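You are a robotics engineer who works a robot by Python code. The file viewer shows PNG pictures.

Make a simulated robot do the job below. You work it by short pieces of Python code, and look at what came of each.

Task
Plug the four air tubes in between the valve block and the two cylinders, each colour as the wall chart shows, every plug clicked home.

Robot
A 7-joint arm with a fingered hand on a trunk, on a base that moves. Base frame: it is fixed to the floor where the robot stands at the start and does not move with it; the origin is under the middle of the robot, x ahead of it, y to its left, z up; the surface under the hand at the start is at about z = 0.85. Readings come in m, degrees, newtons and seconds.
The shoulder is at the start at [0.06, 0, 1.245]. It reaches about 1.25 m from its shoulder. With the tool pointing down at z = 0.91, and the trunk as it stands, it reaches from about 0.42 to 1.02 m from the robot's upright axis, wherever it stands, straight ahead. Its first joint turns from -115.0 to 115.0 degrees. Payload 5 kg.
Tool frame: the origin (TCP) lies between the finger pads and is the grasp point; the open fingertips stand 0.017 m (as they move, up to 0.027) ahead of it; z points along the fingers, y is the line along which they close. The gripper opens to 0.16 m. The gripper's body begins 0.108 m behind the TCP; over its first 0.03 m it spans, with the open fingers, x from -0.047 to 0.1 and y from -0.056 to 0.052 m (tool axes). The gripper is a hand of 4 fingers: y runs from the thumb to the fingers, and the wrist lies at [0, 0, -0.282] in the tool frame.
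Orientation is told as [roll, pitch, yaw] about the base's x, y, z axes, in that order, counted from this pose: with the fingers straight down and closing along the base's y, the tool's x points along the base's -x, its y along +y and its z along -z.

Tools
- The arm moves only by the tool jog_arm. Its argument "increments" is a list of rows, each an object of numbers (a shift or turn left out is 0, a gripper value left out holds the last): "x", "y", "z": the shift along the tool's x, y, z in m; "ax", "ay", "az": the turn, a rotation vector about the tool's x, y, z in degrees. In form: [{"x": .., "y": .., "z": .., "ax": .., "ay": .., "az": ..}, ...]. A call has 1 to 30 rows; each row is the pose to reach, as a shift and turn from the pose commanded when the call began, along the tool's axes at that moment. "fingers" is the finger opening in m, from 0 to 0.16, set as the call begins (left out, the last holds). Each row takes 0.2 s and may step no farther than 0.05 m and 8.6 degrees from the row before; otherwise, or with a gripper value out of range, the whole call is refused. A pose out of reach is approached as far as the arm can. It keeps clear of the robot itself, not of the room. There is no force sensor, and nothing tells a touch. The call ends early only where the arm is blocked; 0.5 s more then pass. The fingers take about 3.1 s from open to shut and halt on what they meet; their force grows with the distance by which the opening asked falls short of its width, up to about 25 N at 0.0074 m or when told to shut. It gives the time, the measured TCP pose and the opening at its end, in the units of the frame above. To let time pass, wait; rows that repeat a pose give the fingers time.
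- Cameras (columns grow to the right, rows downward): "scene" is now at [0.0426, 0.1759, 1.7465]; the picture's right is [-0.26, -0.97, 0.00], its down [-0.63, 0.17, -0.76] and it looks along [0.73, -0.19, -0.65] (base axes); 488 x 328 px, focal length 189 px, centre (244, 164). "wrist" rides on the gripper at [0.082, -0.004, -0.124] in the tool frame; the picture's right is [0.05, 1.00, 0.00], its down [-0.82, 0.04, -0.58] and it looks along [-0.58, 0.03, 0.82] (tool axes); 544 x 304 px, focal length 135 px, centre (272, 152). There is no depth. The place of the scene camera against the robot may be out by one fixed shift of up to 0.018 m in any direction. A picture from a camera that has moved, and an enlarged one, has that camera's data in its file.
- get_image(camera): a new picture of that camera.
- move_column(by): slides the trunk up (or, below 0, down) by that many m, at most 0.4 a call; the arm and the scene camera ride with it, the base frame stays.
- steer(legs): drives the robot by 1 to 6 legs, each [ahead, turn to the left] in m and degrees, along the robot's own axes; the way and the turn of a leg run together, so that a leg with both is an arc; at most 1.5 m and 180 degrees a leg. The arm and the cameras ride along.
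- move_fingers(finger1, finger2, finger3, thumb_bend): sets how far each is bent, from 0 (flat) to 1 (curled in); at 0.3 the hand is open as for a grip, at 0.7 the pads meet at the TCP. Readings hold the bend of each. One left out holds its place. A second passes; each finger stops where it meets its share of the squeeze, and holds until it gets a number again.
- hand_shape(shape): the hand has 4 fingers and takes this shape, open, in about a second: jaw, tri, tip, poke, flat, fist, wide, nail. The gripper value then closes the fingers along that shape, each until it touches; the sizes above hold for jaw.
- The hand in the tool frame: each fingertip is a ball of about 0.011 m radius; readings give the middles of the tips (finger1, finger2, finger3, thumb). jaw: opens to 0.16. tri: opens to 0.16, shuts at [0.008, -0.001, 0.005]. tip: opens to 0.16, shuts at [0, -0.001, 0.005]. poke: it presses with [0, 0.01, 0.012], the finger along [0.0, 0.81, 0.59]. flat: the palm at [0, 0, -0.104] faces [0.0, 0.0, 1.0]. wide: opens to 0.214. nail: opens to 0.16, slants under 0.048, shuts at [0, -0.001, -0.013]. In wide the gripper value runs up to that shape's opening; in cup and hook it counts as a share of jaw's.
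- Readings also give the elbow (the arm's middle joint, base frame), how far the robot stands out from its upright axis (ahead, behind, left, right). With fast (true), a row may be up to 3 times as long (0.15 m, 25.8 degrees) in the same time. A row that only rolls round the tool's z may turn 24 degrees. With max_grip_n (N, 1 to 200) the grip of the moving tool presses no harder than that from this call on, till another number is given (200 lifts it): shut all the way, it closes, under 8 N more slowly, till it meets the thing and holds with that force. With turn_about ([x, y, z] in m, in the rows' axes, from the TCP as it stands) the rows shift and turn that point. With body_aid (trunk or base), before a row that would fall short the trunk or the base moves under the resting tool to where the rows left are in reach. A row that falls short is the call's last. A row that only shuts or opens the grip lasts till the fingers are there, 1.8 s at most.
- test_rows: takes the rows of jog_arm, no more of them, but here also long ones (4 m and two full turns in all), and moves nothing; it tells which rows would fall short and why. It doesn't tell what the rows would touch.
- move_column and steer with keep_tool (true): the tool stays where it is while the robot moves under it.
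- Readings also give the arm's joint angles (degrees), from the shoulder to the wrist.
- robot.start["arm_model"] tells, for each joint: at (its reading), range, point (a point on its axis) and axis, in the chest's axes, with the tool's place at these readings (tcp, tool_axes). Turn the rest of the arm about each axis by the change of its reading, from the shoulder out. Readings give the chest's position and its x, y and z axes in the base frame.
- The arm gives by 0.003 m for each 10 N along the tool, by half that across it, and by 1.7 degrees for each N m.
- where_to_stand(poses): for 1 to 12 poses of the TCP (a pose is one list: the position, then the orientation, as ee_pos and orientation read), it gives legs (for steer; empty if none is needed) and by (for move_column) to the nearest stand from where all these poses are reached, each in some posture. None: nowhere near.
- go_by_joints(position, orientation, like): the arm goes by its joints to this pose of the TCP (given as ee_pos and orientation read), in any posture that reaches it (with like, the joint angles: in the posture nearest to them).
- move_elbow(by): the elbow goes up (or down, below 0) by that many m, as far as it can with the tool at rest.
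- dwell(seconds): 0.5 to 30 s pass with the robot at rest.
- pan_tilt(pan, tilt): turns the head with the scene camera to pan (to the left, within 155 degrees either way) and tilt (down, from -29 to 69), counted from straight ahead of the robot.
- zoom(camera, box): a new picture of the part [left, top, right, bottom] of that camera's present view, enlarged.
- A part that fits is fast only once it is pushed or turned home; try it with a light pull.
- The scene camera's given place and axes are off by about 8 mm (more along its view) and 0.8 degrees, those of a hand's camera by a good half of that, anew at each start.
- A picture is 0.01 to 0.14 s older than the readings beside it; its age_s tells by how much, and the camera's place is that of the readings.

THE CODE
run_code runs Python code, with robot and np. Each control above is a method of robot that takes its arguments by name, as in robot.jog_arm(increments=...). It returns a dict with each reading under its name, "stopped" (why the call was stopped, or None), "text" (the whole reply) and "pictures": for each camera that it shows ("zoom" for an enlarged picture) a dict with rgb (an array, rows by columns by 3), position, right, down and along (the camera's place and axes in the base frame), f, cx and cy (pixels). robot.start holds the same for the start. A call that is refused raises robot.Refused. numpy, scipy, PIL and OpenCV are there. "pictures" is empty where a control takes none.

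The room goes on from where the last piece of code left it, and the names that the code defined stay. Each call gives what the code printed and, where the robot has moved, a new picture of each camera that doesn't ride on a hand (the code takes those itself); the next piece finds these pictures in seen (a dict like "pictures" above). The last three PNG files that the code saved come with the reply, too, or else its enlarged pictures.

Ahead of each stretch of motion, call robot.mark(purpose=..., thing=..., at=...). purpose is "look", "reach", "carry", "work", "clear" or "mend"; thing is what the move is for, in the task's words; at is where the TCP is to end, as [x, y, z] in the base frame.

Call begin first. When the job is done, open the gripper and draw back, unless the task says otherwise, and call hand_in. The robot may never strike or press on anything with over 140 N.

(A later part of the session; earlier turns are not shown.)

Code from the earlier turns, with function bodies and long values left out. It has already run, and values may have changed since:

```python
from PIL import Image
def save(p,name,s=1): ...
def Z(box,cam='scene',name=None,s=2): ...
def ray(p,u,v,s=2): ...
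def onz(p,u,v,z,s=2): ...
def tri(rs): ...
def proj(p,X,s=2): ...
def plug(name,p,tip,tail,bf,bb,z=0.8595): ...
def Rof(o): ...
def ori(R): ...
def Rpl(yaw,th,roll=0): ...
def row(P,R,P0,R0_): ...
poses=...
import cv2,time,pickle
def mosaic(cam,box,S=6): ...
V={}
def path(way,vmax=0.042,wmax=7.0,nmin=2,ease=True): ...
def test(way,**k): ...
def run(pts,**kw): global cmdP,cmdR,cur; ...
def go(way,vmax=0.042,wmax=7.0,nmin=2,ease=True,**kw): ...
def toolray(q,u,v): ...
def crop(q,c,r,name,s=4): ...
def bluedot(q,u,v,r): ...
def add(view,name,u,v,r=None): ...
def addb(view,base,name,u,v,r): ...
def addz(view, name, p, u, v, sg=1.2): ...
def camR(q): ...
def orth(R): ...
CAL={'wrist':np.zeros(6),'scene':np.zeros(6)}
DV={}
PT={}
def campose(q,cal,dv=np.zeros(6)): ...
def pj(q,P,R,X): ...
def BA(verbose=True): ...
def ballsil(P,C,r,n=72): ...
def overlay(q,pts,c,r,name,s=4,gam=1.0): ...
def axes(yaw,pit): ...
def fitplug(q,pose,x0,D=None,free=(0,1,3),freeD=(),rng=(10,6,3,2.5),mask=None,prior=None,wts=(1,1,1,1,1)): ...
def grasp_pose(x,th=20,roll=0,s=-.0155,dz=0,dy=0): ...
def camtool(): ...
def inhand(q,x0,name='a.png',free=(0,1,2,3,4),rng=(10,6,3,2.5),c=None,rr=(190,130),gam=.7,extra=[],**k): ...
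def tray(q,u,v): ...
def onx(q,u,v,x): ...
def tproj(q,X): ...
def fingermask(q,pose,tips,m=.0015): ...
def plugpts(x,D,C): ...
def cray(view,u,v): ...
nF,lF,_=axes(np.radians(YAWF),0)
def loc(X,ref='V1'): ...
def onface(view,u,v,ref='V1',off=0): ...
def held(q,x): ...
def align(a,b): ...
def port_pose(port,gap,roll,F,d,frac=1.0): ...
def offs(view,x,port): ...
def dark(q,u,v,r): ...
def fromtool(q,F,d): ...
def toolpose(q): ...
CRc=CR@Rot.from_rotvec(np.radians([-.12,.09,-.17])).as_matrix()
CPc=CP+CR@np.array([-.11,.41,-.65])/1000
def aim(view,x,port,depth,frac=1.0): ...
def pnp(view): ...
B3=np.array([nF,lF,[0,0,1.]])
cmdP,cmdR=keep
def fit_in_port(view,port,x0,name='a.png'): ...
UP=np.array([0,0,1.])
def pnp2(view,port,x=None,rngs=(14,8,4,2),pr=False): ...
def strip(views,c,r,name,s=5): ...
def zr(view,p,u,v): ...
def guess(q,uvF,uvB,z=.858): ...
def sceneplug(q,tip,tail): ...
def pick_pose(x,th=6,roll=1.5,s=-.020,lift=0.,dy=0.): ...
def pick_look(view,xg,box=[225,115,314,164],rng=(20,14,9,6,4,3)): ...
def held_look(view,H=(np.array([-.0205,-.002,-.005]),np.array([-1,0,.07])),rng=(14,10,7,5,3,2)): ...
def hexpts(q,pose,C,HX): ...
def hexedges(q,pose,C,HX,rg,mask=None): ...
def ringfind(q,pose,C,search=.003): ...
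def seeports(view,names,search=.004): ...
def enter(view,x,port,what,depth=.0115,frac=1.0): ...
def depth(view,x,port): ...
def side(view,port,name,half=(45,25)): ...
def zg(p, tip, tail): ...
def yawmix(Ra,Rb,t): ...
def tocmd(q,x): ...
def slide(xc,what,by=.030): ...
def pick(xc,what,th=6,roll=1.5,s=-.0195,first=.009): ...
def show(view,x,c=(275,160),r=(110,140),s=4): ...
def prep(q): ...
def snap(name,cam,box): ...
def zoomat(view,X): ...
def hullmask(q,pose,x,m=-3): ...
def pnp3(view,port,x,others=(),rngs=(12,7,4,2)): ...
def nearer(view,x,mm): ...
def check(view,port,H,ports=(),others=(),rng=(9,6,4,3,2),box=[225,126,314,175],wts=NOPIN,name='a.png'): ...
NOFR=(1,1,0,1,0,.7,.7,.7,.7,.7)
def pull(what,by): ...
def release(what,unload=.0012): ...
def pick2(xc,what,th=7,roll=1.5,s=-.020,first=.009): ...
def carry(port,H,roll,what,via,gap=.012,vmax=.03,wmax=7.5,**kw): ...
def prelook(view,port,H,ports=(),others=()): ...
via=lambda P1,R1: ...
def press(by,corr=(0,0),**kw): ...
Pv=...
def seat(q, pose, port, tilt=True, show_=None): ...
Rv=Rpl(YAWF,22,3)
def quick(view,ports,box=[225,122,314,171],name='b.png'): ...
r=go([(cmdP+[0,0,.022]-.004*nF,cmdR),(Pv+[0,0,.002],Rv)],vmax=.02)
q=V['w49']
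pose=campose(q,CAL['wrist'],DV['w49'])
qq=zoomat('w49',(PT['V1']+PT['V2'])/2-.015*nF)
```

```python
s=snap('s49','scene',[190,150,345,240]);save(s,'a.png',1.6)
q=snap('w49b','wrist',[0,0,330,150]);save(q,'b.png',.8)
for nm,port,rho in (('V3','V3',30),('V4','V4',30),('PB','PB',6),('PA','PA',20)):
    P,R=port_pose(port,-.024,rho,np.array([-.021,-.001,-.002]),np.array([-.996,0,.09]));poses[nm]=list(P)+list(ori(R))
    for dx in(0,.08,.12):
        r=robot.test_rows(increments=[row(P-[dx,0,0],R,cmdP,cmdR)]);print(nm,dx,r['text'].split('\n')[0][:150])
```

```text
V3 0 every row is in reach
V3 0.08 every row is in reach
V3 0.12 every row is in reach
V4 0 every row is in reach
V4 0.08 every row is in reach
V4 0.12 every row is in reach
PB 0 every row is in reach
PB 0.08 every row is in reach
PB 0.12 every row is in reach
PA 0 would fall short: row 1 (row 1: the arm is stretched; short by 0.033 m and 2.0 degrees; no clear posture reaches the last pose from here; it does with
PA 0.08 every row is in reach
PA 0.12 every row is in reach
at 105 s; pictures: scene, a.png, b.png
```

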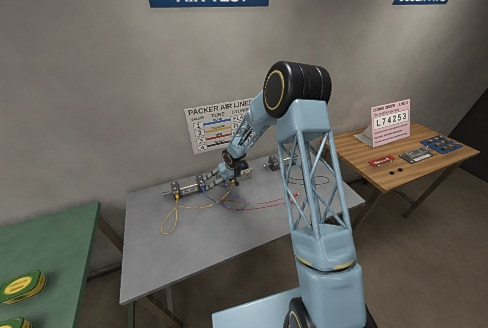

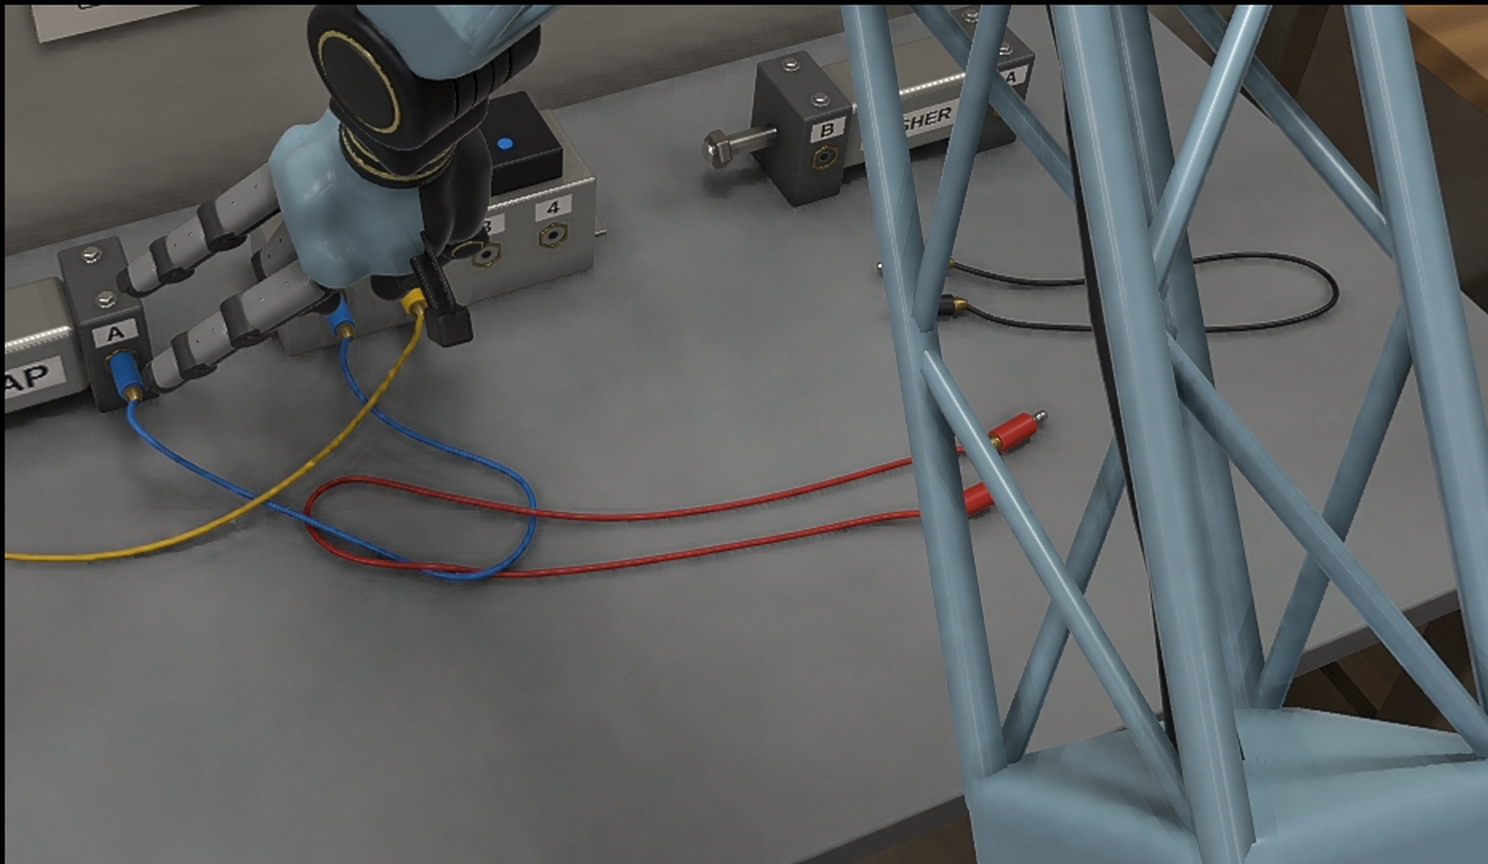

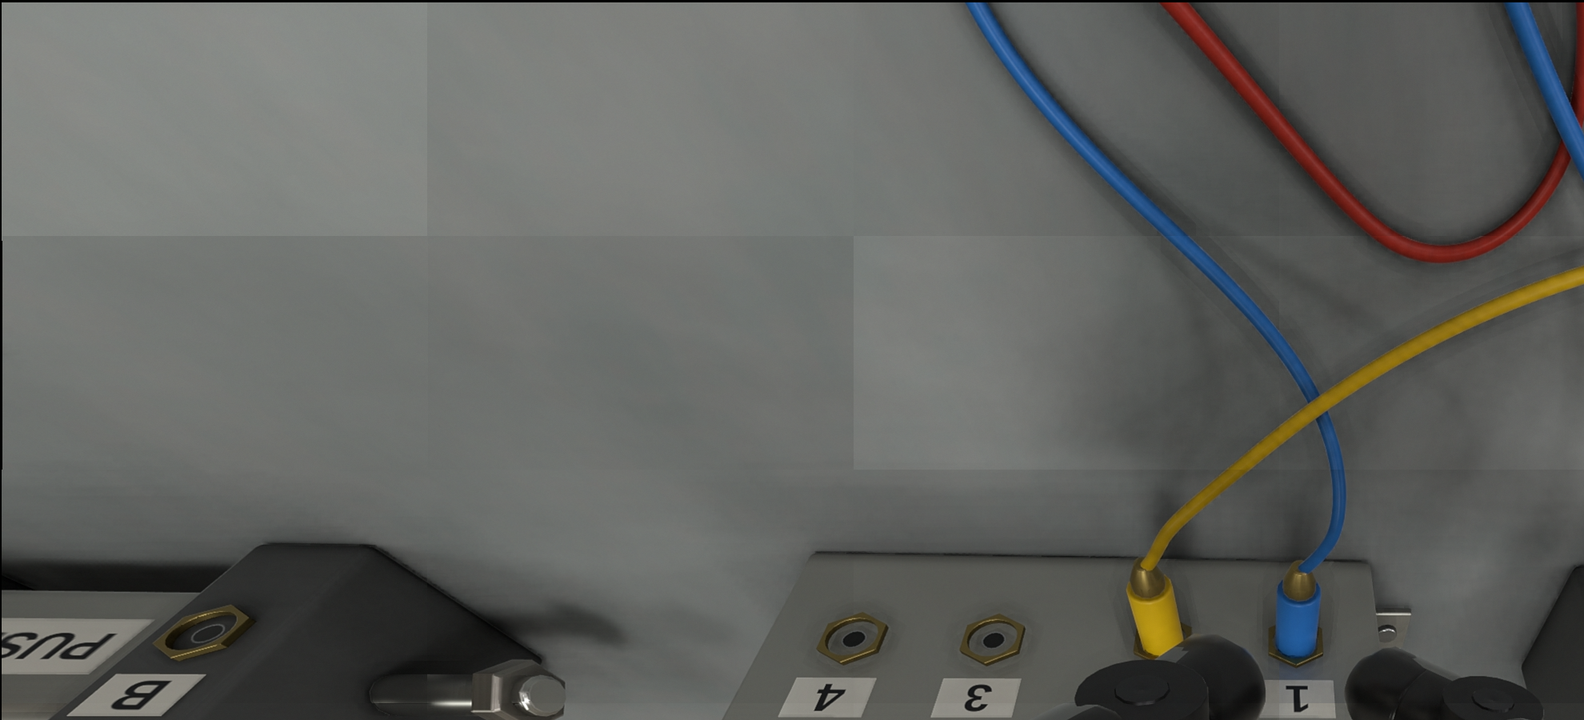

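```python
def sz(view,u,v,z=.853):
    o,d=cray(view,u,v);return o+d*(z-o[2])/d[2]
xrF=sceneplug(V['s30'],(1162/1.5,343/1.5),(1103/1.5,374/1.5));xrN=sceneplug(V['s30'],(1127/1.5,408/1.5),(1063/1.5,437/1.5))
xkF=sceneplug(V['s30'],(1003/1.5,203/1.5),(1076/1.5,201/1.5));xkN=sceneplug(V['s30'],(1013/1.5,242/1.5),(1088/1.5,240/1.5))
print('sep',(xrF[:3]-xrN[:3])@axes(xrN[3],0)[1],(xrF[:3]-xrN[:3])@axes(xrN[3],0)[0])
red=[(990,443),(900,462),(760,498),(620,517),(530,511),(430,492),(355,479),(315,495),(307,520),(330,552),(400,568),(520,574),(700,551),(880,518),(950,512)]
Rd=np.array([sz('s49',u/1.6,v/1.6) for u,v in red]);print(Rd[:,:2],np.cumsum(np.linalg.norm(np.diff(Rd,axis=0),axis=1)))
blk=[(955,265),(1010,281),(1090,281),(1190,262),(1260,254),(1320,268),(1337,295),(1300,320),(1200,330),(1090,327),(1010,323),(967,305)]
Bk=np.array([sz('s49',u/1.6,v/1.6) for u,v in blk]);print(Bk[:,:2],np.linalg.norm(np.diff(Bk,axis=0),axis=1).sum())
print('blue apex',sz('s49',533/1.6,511/1.6),sz('s49',470/1.6,577/1.6))
```

```text
scene plug [ 0.8137 -0.3128  0.858 ] -73.69820570767108
scene plug [ 0.7704 -0.2654  0.858 ] -77.43121997268263
scene plug [ 0.9648 -0.2918  0.858 ] 77.86086043154324
scene plug [ 0.9264 -0.2833  0.858 ] 77.75398237046969
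sep 0.03193422461272836 0.05560581195800986
[[ 0.8092 -0.2856]
 [ 0.8092 -0.2253]
 [ 0.8046 -0.132 ]
 [ 0.8121 -0.0457]
 [ 0.8298  0.0056]
 [ 0.8586  0.0609]
 [ 0.8797  0.1034]
 [ 0.8737  0.1291]
 [ 0.8565  0.1368]
 [ 0.8302  0.1274]
 [ 0.8089  0.0896]
 [ 0.7875  0.0226]
 [ 0.7768 -0.0844]
 [ 0.7728 -0.1966]
 [ 0.7664 -0.2392]] [0.0604 0.1538 0.2404 0.2946 0.357  0.4044 0.4308 0.4497 0.4776 0.521  0.5914 0.6988 0.8112 0.8542]
[[ 0.9591 -0.3306]
 [ 0.9356 -0.3605]
 [ 0.922  -0.4134]
 [ 0.9216 -0.4889]
 [ 0.9166 -0.54  ]
 [ 0.8942 -0.5725]
 [ 0.8686 -0.569 ]
 [ 0.8543 -0.5317]
 [ 0.8627 -0.4624]
 [ 0.8832 -0.393 ]
 [ 0.8997 -0.3431]
 [ 0.922  -0.3224]] 0.5498388485855253
blue apex [0.8293 0.0038 0.853 ] [0.7927 0.0513 0.853 ]
at 105 s; pictures: none, as the robot has not moved
```

```python
Ph,Rh=pick_pose(xrF,th=11,roll=3,lift=.022)
way=[((cmdP+Ph)/2+[-.02,0,.035],yawmix(cmdR,Rh,.5)),(Ph+[0,.01,.03],yawmix(cmdR,Rh,.95)),(Ph,Rh)]
t=test(way,vmax=.032,wmax=7)
robot.mark(purpose='reach',thing='red tube plug',at=list(map(float,Ph)))
cur=robot.hand_shape(shape='nail')
r=go(way,vmax=.032,wmax=7,fingers=0.0225,max_grip_n=25)
time.sleep(1)
xc=pick_look('w50',xrF)
Image.fromarray(V['w50']['full']).resize((1088,608),Image.LANCZOS).save('c.png')
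```

```text
15 rows every row is in reach
fingertips at the last pose, as now bent (base frame): [[0.92, -0.23, 0.888], [0.831, -0.291, 0.867], [0.935, -0.287, 0.897], [0.79, -0.303, 0.867]]
t 109.4 pos [0.8095, -0.295, 0.8727] ori [3.0, -10.8, -74.4] err mm [-1.6  0.3 -0.5] deg [ 0.16  0.1  -0.13] w 0.0226 
  tips [-0.0002, 0.0218, -0.0119] [-0.0006, -0.0234, -0.013] q [17.3, 48.6, -7.1, 105.8, -4.8, 17.0, -33.0]
plug [ 0.8128 -0.3135  0.858 ] [-71.85   0.  ] 126 144 0.63
 tip 1 [-19.2  23.4  29.1] tip 3 [-20.6 -21.8  28. ]
 in tool [-14.6  -2.4  19.3] [-0.9814  0.0342  0.1888]
plug [ 0.8129 -0.3137  0.8577] [-71.86   0.  ] 129 143 0.53
 tip 1 [-19.5  23.4  29.4] tip 3 [-20.8 -21.8  28.3]
 in tool [-14.8  -2.4  19.6] [-0.9814  0.0341  0.1888]
a.png origin 76 21 scale 3
in cmd frame [ 0.8148 -0.3132  0.8566] -71.75044671723076
at 109 s; pictures: scene, a.png, c.png
```

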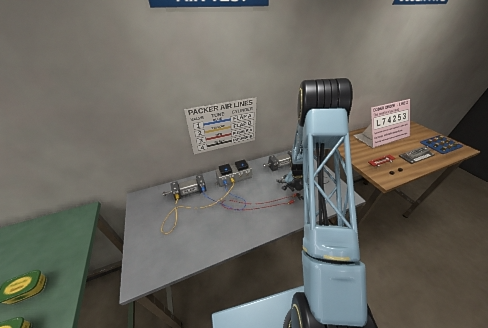

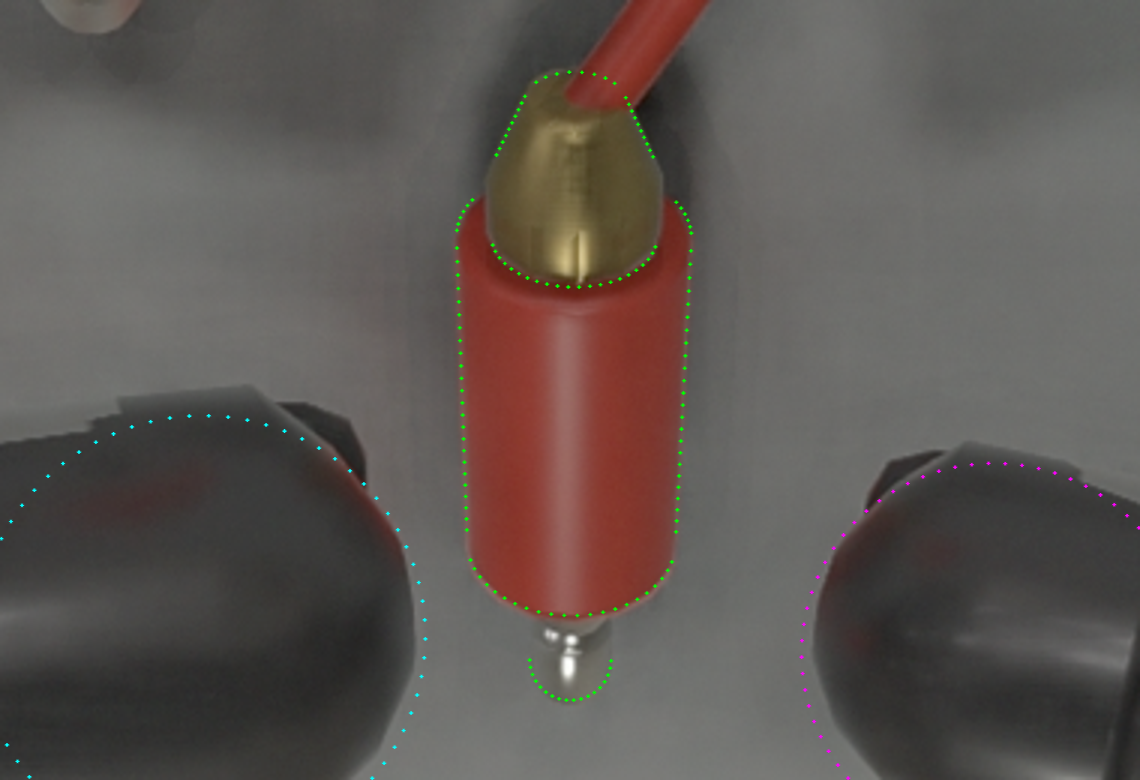

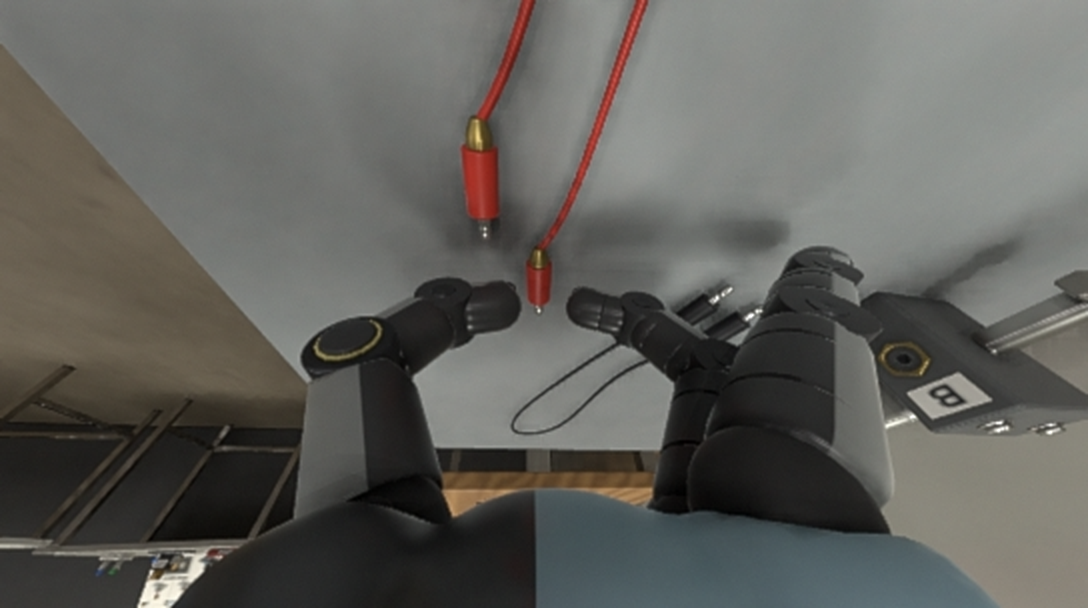

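```python
def pick2(xc,what,th=7,roll=1.5,s=-.020,first=.009,dz=0.,splay=True):
    Pg,Rg=pick_pose(xc,th,roll,s,lift=dz)
    global cur
    robot.mark(purpose='reach',thing=what,at=list(map(float,Pg)))
    go([(Pg+[0,0,first],Rg),(Pg,Rg)],vmax=.008)
    run([(cmdP,cmdR)],fingers=0.0,max_grip_n=4)
    robot.mark(purpose='carry',thing=what,at=list(map(float,Pg+[0,0,.026])))
    run([(Pg+[0,0,.005],Rg),(Pg+[0,0,.012],Rg)])
    r=run([(Pg+[0,0,z],Rg) for z in(.018,.023,.026)],fingers=0.0,max_grip_n=25)
    if r['width']<.003: print('EMPTY');return r
    if splay: cur=robot.move_fingers(finger1=0.0,finger3=0.0);print(cur['bend'])
    return r
r=pick2(xc,'red tube plug',th=11,roll=3,s=-.0195,dz=-.0004)
H=held_look('w51',(np.array([-.021,-.001,-.001]),np.array([-1,-.01,.17])))
Image.fromarray(V['w51']['full']).resize((1088,608),Image.LANCZOS).save('c.png')
```

```text
t 110.4 pos [0.8099, -0.2956, 0.8505] ori [2.9, -10.8, -72.5] err mm [-1.9  0.7 -0.3] deg [ 0.13  0.2  -0.2 ] w 0.0226 
  tips [-0.0002, 0.0218, -0.0119] [-0.0006, -0.0234, -0.013] q [17.9, 50.7, -6.5, 105.3, -5.6, 15.2, -34.0]
t 111.7 pos [0.8117, -0.2956, 0.8522] ori [3.0, -10.9, -72.5] err mm [-0.1  0.7  1.4] deg [ 0.06  0.08 -0.18] w 0.009 
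  tips [-0.0001, 0.0139, -0.0114] [0.0, -0.0186, -0.0135] q [18.0, 50.6, -6.4, 105.3, -5.6, 15.0, -34.1]
t 112.6 pos [0.8111, -0.2964, 0.8627] ori [2.9, -10.8, -72.4] err mm [-0.7 -0.1 -0.1] deg [ 0.13  0.2  -0.1 ] w 0.0085 
  tips [-0.0001, 0.0139, -0.0114] [0.0, -0.0186, -0.0135] q [18.1, 49.5, -6.4, 105.5, -5.7, 15.9, -34.2]
t 113.7 pos [0.8106, -0.2967, 0.876] ori [2.9, -10.8, -72.4] err mm [-1.2 -0.4 -0.8] deg [ 0.13  0.2  -0.1 ] w 0.0067 
  tips [-0.0006, 0.0119, -0.012] [-0.0003, -0.0164, -0.0141] q [18.1, 48.2, -6.4, 105.8, -5.8, 17.1, -34.3]
[0.03, 0.74, 0.02, 0.58]
plug [ 0.8136 -0.3156  0.8817] [-72.25   1.21] 63 81 0.51
 tip 1 [-19.8  13.    8. ] tip 3 [-20.4 -15.4   8.6]
 in tool [-18.8  -1.5  -1.4] [-0.9858 -0.003   0.1679]
plug [ 0.8137 -0.3159  0.8815] [-72.23   1.93] 77 81 0.39
 tip 1 [-20.   12.9   8.4] tip 3 [-20.6 -15.4   9. ]
 in tool [-19.2  -1.5  -1.2] [-0.9878 -0.002   0.1556]
a.png origin 81 32 scale 3
at 115 s; pictures: scene, a.png, c.png
```

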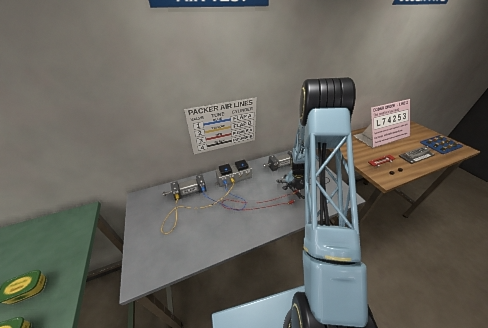

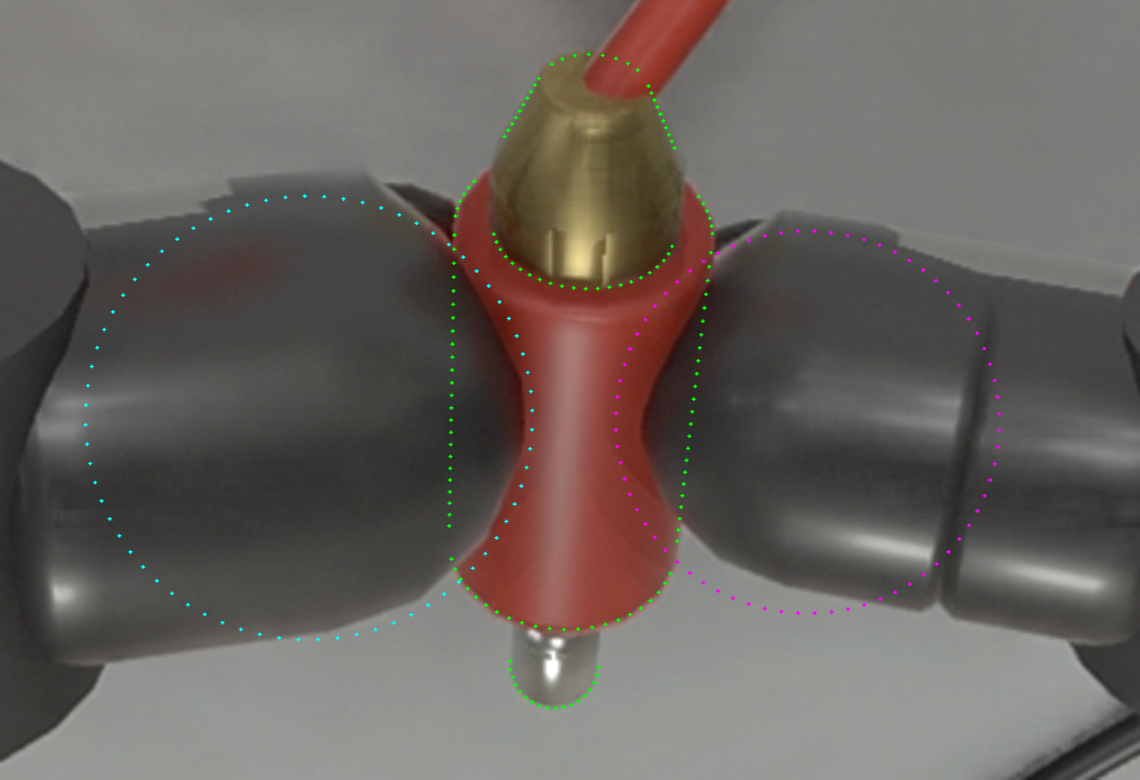

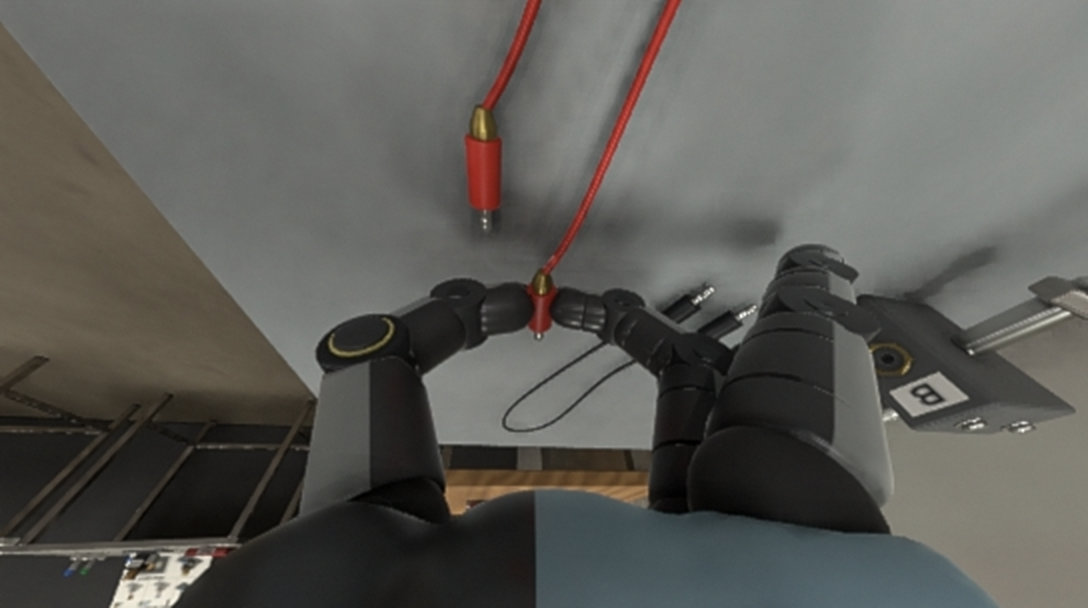

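```python
via=lambda P1,R1:[(cmdP+[.03,.03,.03],yawmix(cmdR,R1,.3)),(np.array([.895,-.14,.925]),yawmix(cmdR,R1,.8)),(P1-.022*nF-.012*lF+[0,0,.008],yawmix(cmdR,R1,.98))]
r=carry('V3',H,36,'red tube plug to valve port 3',via)
x52=prelook('w52','V3',H,ports=['V4'],others=['V4'])
```

```text
every row is in reach
t 118.1 pos [0.9608, -0.0093, 0.8943] ori [36.4, -7.4, 2.5] err mm [0.4 2.  0.6] deg [ 0.07 -0.1  -0.37] w 0.1286 
  tips [-0.0006, 0.0119, -0.012] [-0.0003, -0.0164, -0.0141] q [43.0, 72.9, 50.1, 82.5, -16.0, 44.2, -101.9]
fingers [0.02, 0.74, 0.01, 0.59]
plug [ 0.9797 -0.0136  0.8953] [7.45 0.18] 84 88 0.36
 tip 1 [-19.7   6.1  14.1] tip 3 [-20.1 -17.9  -0.9]
 in tool [-18.8  -1.5  -1.3] [-0.9884 -0.0058  0.1517]
V3 [253.1 281.3] score 35.7 pred diff [-6.4 -3. ]
V4 [ 49.1 393.2] score 34.2 pred diff [-6.3 -3.4]
dv [-0.02  0.73  1.32  0.   -0.01  0.01]
w52 dv [-0.72  0.48  1.64  0.02  0.01  0.  ] hex n [49, 54] rms [0.59, 0.16]
tool-cmd [-0.1 -0.6  0.7]
tip - hole (in, left, up) mm [-12.56   1.37   1.8 ] angle (left, up) [-0.62  0.18]
a.png origin 67 0 scale 3
at 118 s; pictures: scene, a.png, c.png
```

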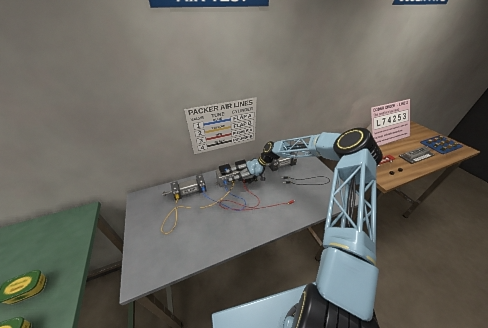

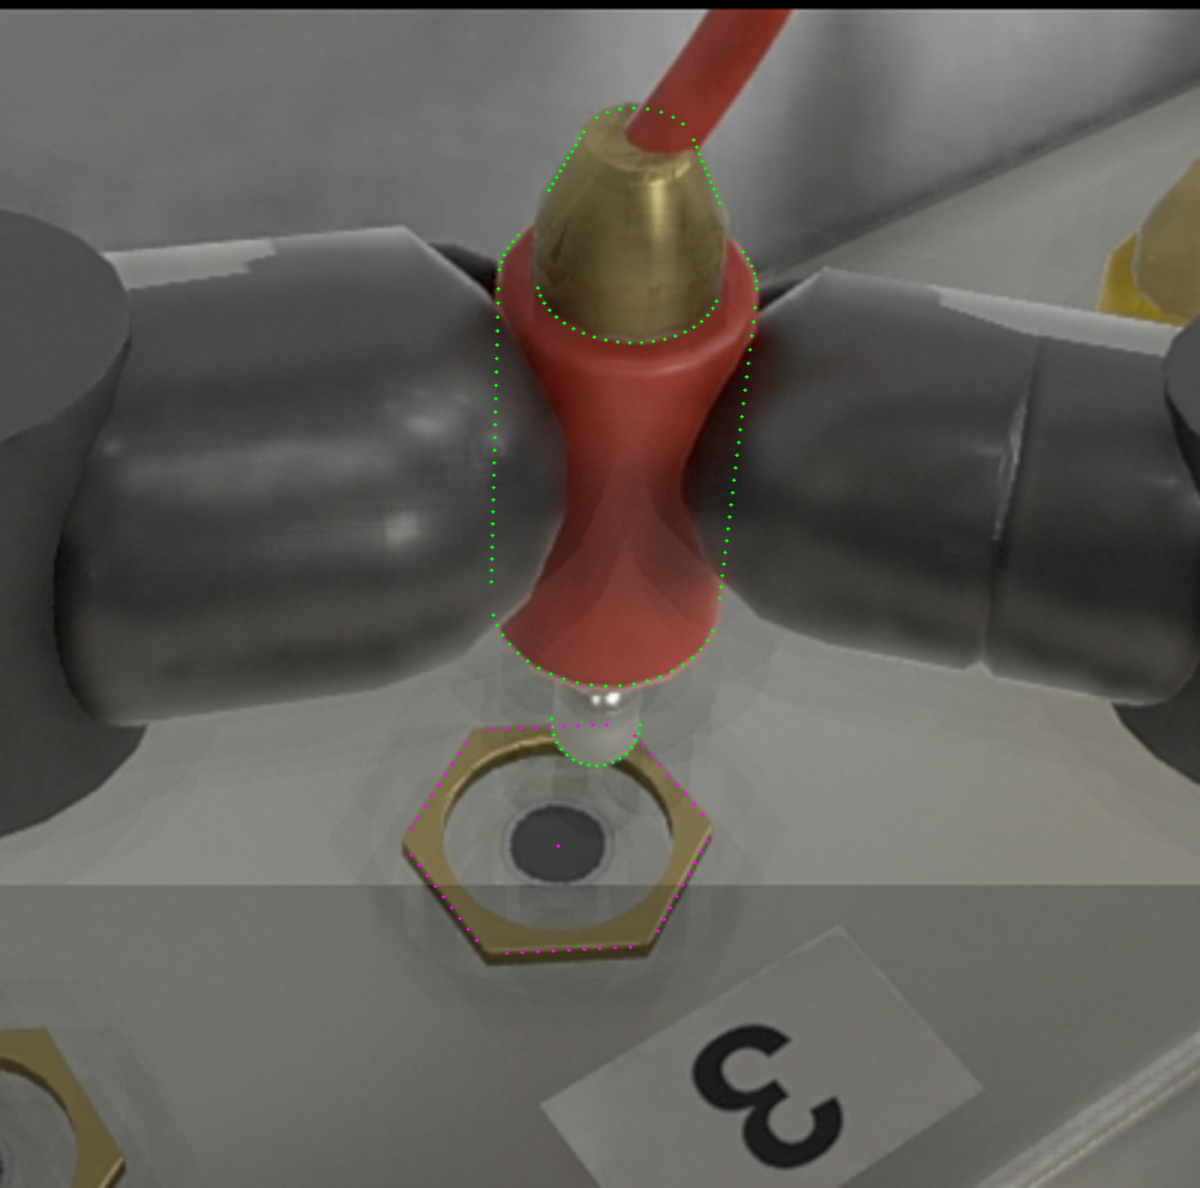

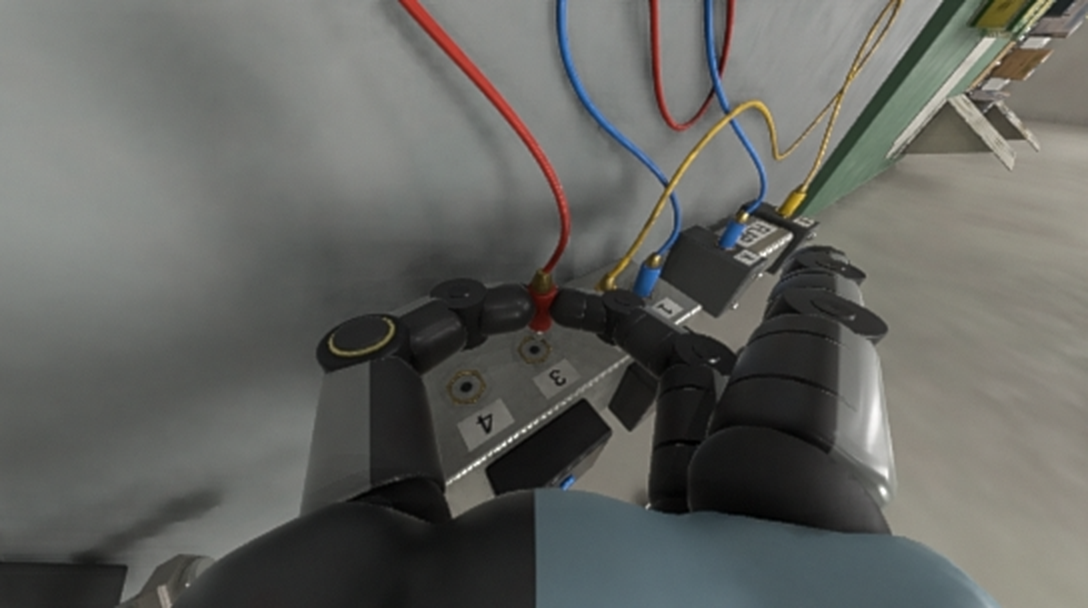

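```python
import inspect
H52=held(V['w52'],x52)
enter('w52',nearer('w52',x52,0.6),'V3','red tube plug into valve port 3')
```

```text
tip - hole (in, left, up) mm [-13.01   1.13   2.11] angle (left, up) [-0.62  0.18]
t 119.8 pos [0.9829, -0.0092, 0.8911] ori [36.4, -7.2, 3.8] err mm [-1.9  0.2 -0.6] deg [ 0.09 -0.08  0.32] w 0.1283 
  tips [0.0006, 0.0132, -0.0115] [-0.0003, -0.0164, -0.0141] q [40.7, 74.8, 50.2, 77.1, -16.1, 47.5, -102.8]
at 120 s; pictures: scene
```

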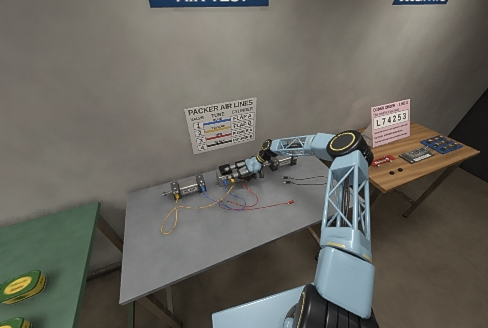

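```python
r=check('w53','V3',H52,ports=('V4',),others=('V2',),wts=NOFR,box=[225,124,314,173])
print(r)
```

```text
plug [ 1.0025 -0.0132  0.8955] [6.27 3.59] 55 56 0.31
 tip 1 [-19.7   8.2  13.3] tip 3 [-19.  -17.3  -2.1]
 in tool [-18.6  -1.2  -4.1] [-0.9969  0.0001  0.0785]
V4 [ 44.3 359.8] score 40.0 pred diff [-3.9  1.5]
dv [-0.06  0.61  0.06 -0.   -0.    0.01]
w53 dv [-1.2   0.35  0.63 -0.01 -0.01  0.01] hex n [26, 6] rms [0.32, 0.28]
tool-cmd [-2.  -0.9 -0.5]
tip - hole (in, left, up) mm [ 9.53 -1.8   1.86] angle (left, up) [-1.78  3.6 ]
depth on axis 11.5
a.png origin 123 63 scale 3
[ 1.0025 -0.0132  0.8955  0.1095  0.0627]
at 120 s; pictures: a.png
```

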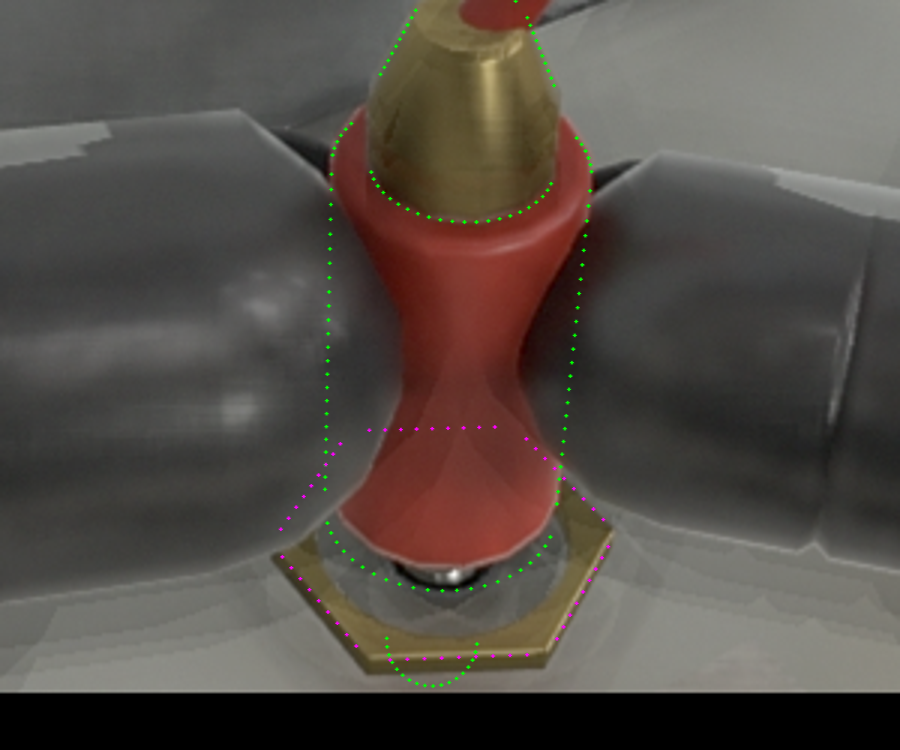

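```python
robot.mark(purpose='work',thing='press red tube plug home in valve port 3',at=list(cmdP+.0128*nF))
press(.0128,(-.0003,.0003))
r=check('w54','V3',H52,ports=('V4',),others=('V2',),wts=NOFR,box=[225,124,314,173])
```

```text
t 121.2 pos [0.9911, -0.0071, 0.8896] ori [36.5, -7.2, 3.6] err mm [-6.4  0.8 -2.4] deg [ 0.19 -0.07  0.13] w 0.1282 
  tips [0.0006, 0.0132, -0.0115] [-0.0003, -0.0164, -0.0141] q [39.8, 75.4, 50.1, 75.0, -16.0, 48.6, -102.8]
plug [ 1.0021 -0.0217  0.9084] [ 2.73 10.96] 38 44 0.47
 tip 1 [-11.4  17.    1. ] tip 3 [-11.1  -8.3 -14.6]
 in tool [-10.6  -0.8 -21.6] [-0.9979  0.0267 -0.0594]
V4 [ 37.4 329.2] score 36.7 pred diff [ 0.1 -2.7]
dv [ 0.23 -0.14  0.25 -0.01 -0.    0.  ]
w54 dv [-0.38 -0.33  0.64 -0.02 -0.    0.02] hex n [0, 18] rms [0.0, 0.25]
tool-cmd [-5.1 -0.6 -1.1]
tip - hole (in, left, up) mm [  8.36 -11.96  16.78] angle (left, up) [-5.22 10.9 ]
depth on axis 30.4
a.png origin 127 88 scale 3
at 121 s; pictures: scene, a.png
```

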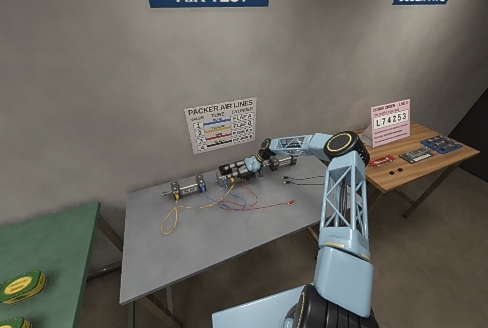

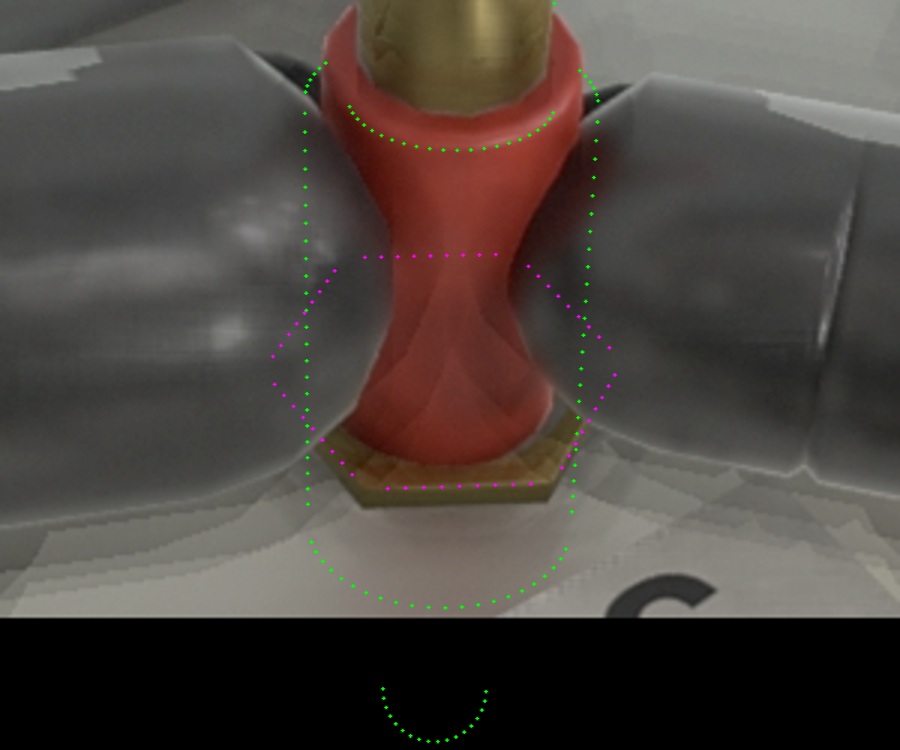

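```python
from PIL import Image
def tile(keys,name='a.png',s=2,crop=None,cols=2):
    ims=[]
    for k in keys:
        a=V[k]['rgb']; 
        if crop: a=a[crop[1]:crop[3],crop[0]:crop[2]]
        ims.append(Image.fromarray(np.ascontiguousarray(a).astype(np.uint8)).resize((a.shape[1]*s,a.shape[0]*s),Image.LANCZOS))
    w=max(i.size[0] for i in ims);h=max(i.size[1] for i in ims)
    rows=(len(ims)+cols-1)//cols
    o=Image.new('RGB',(w*cols,h*rows))
    for n,i in enumerate(ims): o.paste(i,((n%cols)*w,(n//cols)*h))
    o.save(name)
tile(['w40','w41','w53','w54'],crop=(140,30,410,294),s=2)
```

```text
at 121 s; pictures: a.png
```

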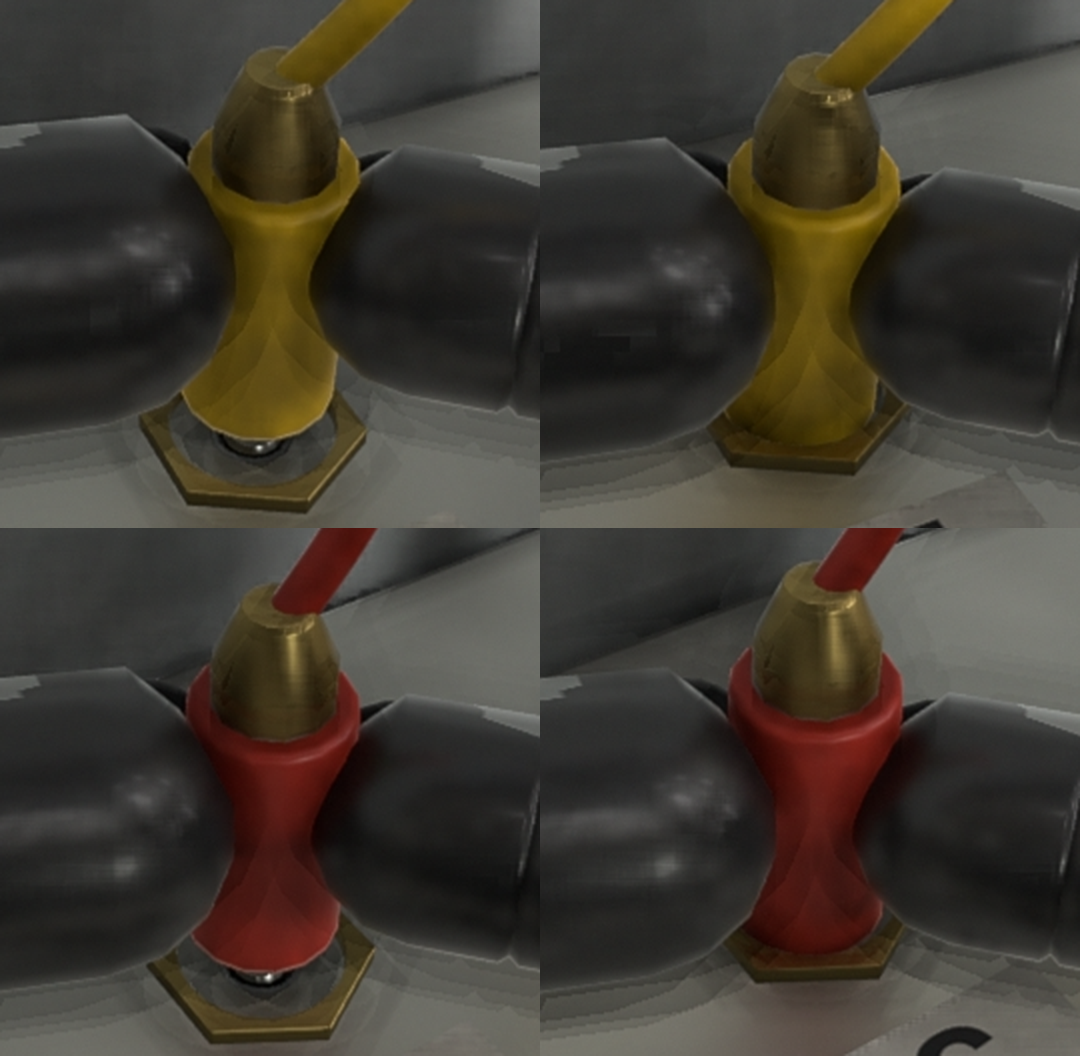

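```python
pull('red tube plug in valve port 3',.0066)
snap('w55','wrist',[225,124,314,173])
tile(['w41','w42','w54','w55'],crop=(140,30,410,294),s=2)
```

```text
t 121.9 pos [0.9906, -0.0073, 0.8901] ori [36.4, -7.3, 3.5] err mm [-0.4  1.5 -1.9] deg [ 0.09 -0.18  0.02] w 0.1282 
  tips [0.0006, 0.0132, -0.0115] [-0.0003, -0.0164, -0.0141] q [40.1, 75.1, 50.2, 75.7, -16.0, 48.0, -102.8]
at 122 s; pictures: scene, a.png
```

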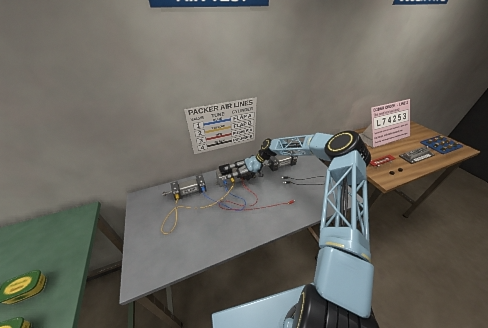

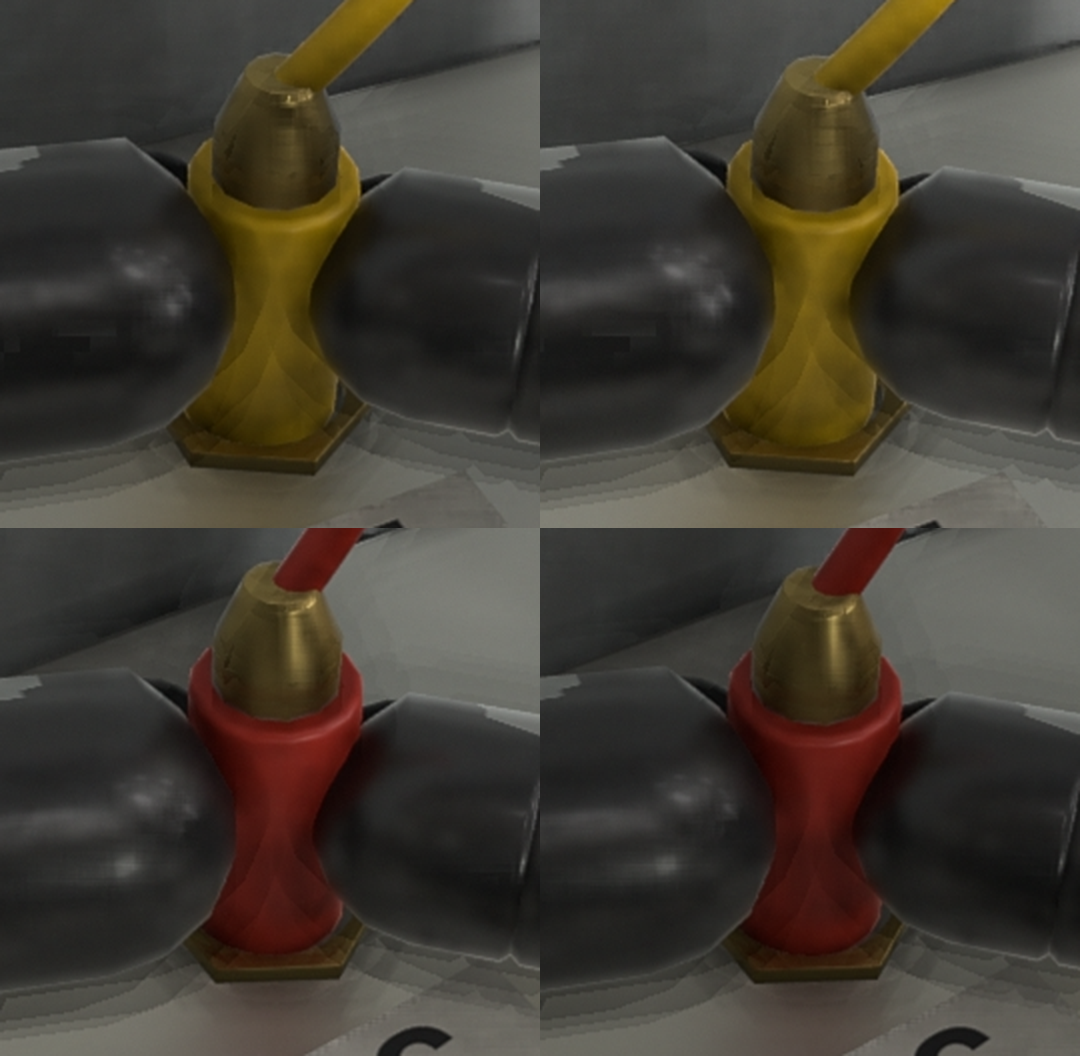

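```python
pull('red tube plug in valve port 3',.0022)
snap('w56','wrist',[225,124,314,173])
tile(['w55','w56'],crop=(140,30,410,294),s=2)
for k in ['w53','w54','w55','w56']: print(k,np.round(V[k]['position']*1000,1))
```

```text
t 122.3 pos [0.9913, -0.009, 0.8904] ori [36.4, -7.4, 3.5] err mm [ 2.5  0.1 -1.6] deg [ 0.1  -0.28  0.02] w 0.1282 
  tips [0.0002, 0.0133, -0.0106] [-0.0003, -0.0164, -0.0141] q [40.1, 75.1, 50.2, 75.8, -16.0, 48.1, -102.8]
w53 [895.5 -92.3 976.7]
w54 [904.1 -90.3 976.1]
w55 [903.3 -89.7 977. ]
w56 [903.2 -89.8 977.2]
at 122 s; pictures: scene, a.png
```

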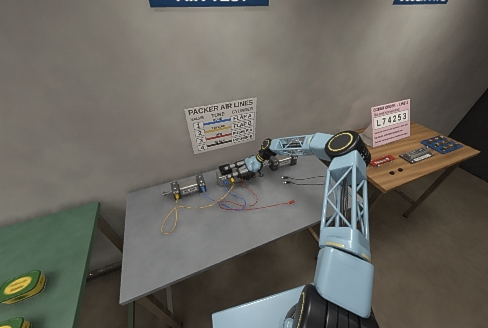

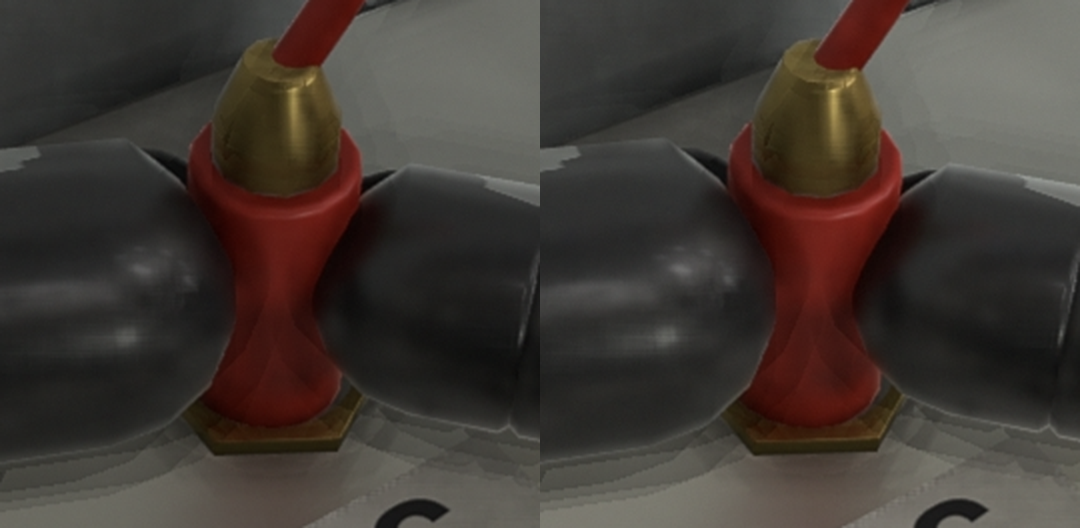

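```python
release('red tube plug in valve port 3',unload=.002)
r=check('w57','V3',H52,ports=('V4',),others=('V2',),wts=NOFR,box=[225,124,314,173])
tile(['w57'],name='b.png',crop=(100,0,450,294),s=3,cols=1)
```

```text
t 123.6 pos [0.9896, -0.0092, 0.8908] ori [36.4, -7.2, 3.4] err mm [-1.2 -0.4 -1.2] deg [ 0.09 -0.08 -0.08] w 0.0219 
  tips [-0.0001, 0.0228, -0.012] [-0.0002, -0.0239, -0.0139] q [40.1, 75.2, 50.1, 75.6, -16.0, 48.2, -102.8]
plug [ 1.0097 -0.0102  0.8949] [6.55 4.3 ] 104 107 0.37
 tip 1 [-19.2  12.5  21. ] tip 3 [-19.7 -26.4  -5. ]
 in tool [-18.7   0.5  -1. ] [-0.9972  0.01    0.0742]
V4 [ 49.1 327.5] score 39.0 pred diff [ 1.5 -0.6]
dv [ 0.04 -0.22 -0.03  0.    0.   -0.  ]
w57 dv [-0.38 -0.37  0.19 -0.03  0.    0.01] hex n [32, 23] rms [0.58, 0.57]
tool-cmd [-0.3 -2.7 -0.4]
tip - hole (in, left, up) mm [17.75 -0.58  1.03] angle (left, up) [-1.5   4.28]
depth on axis 18.1
a.png origin 133 54 scale 3
at 124 s; pictures: scene, a.png, b.png
```

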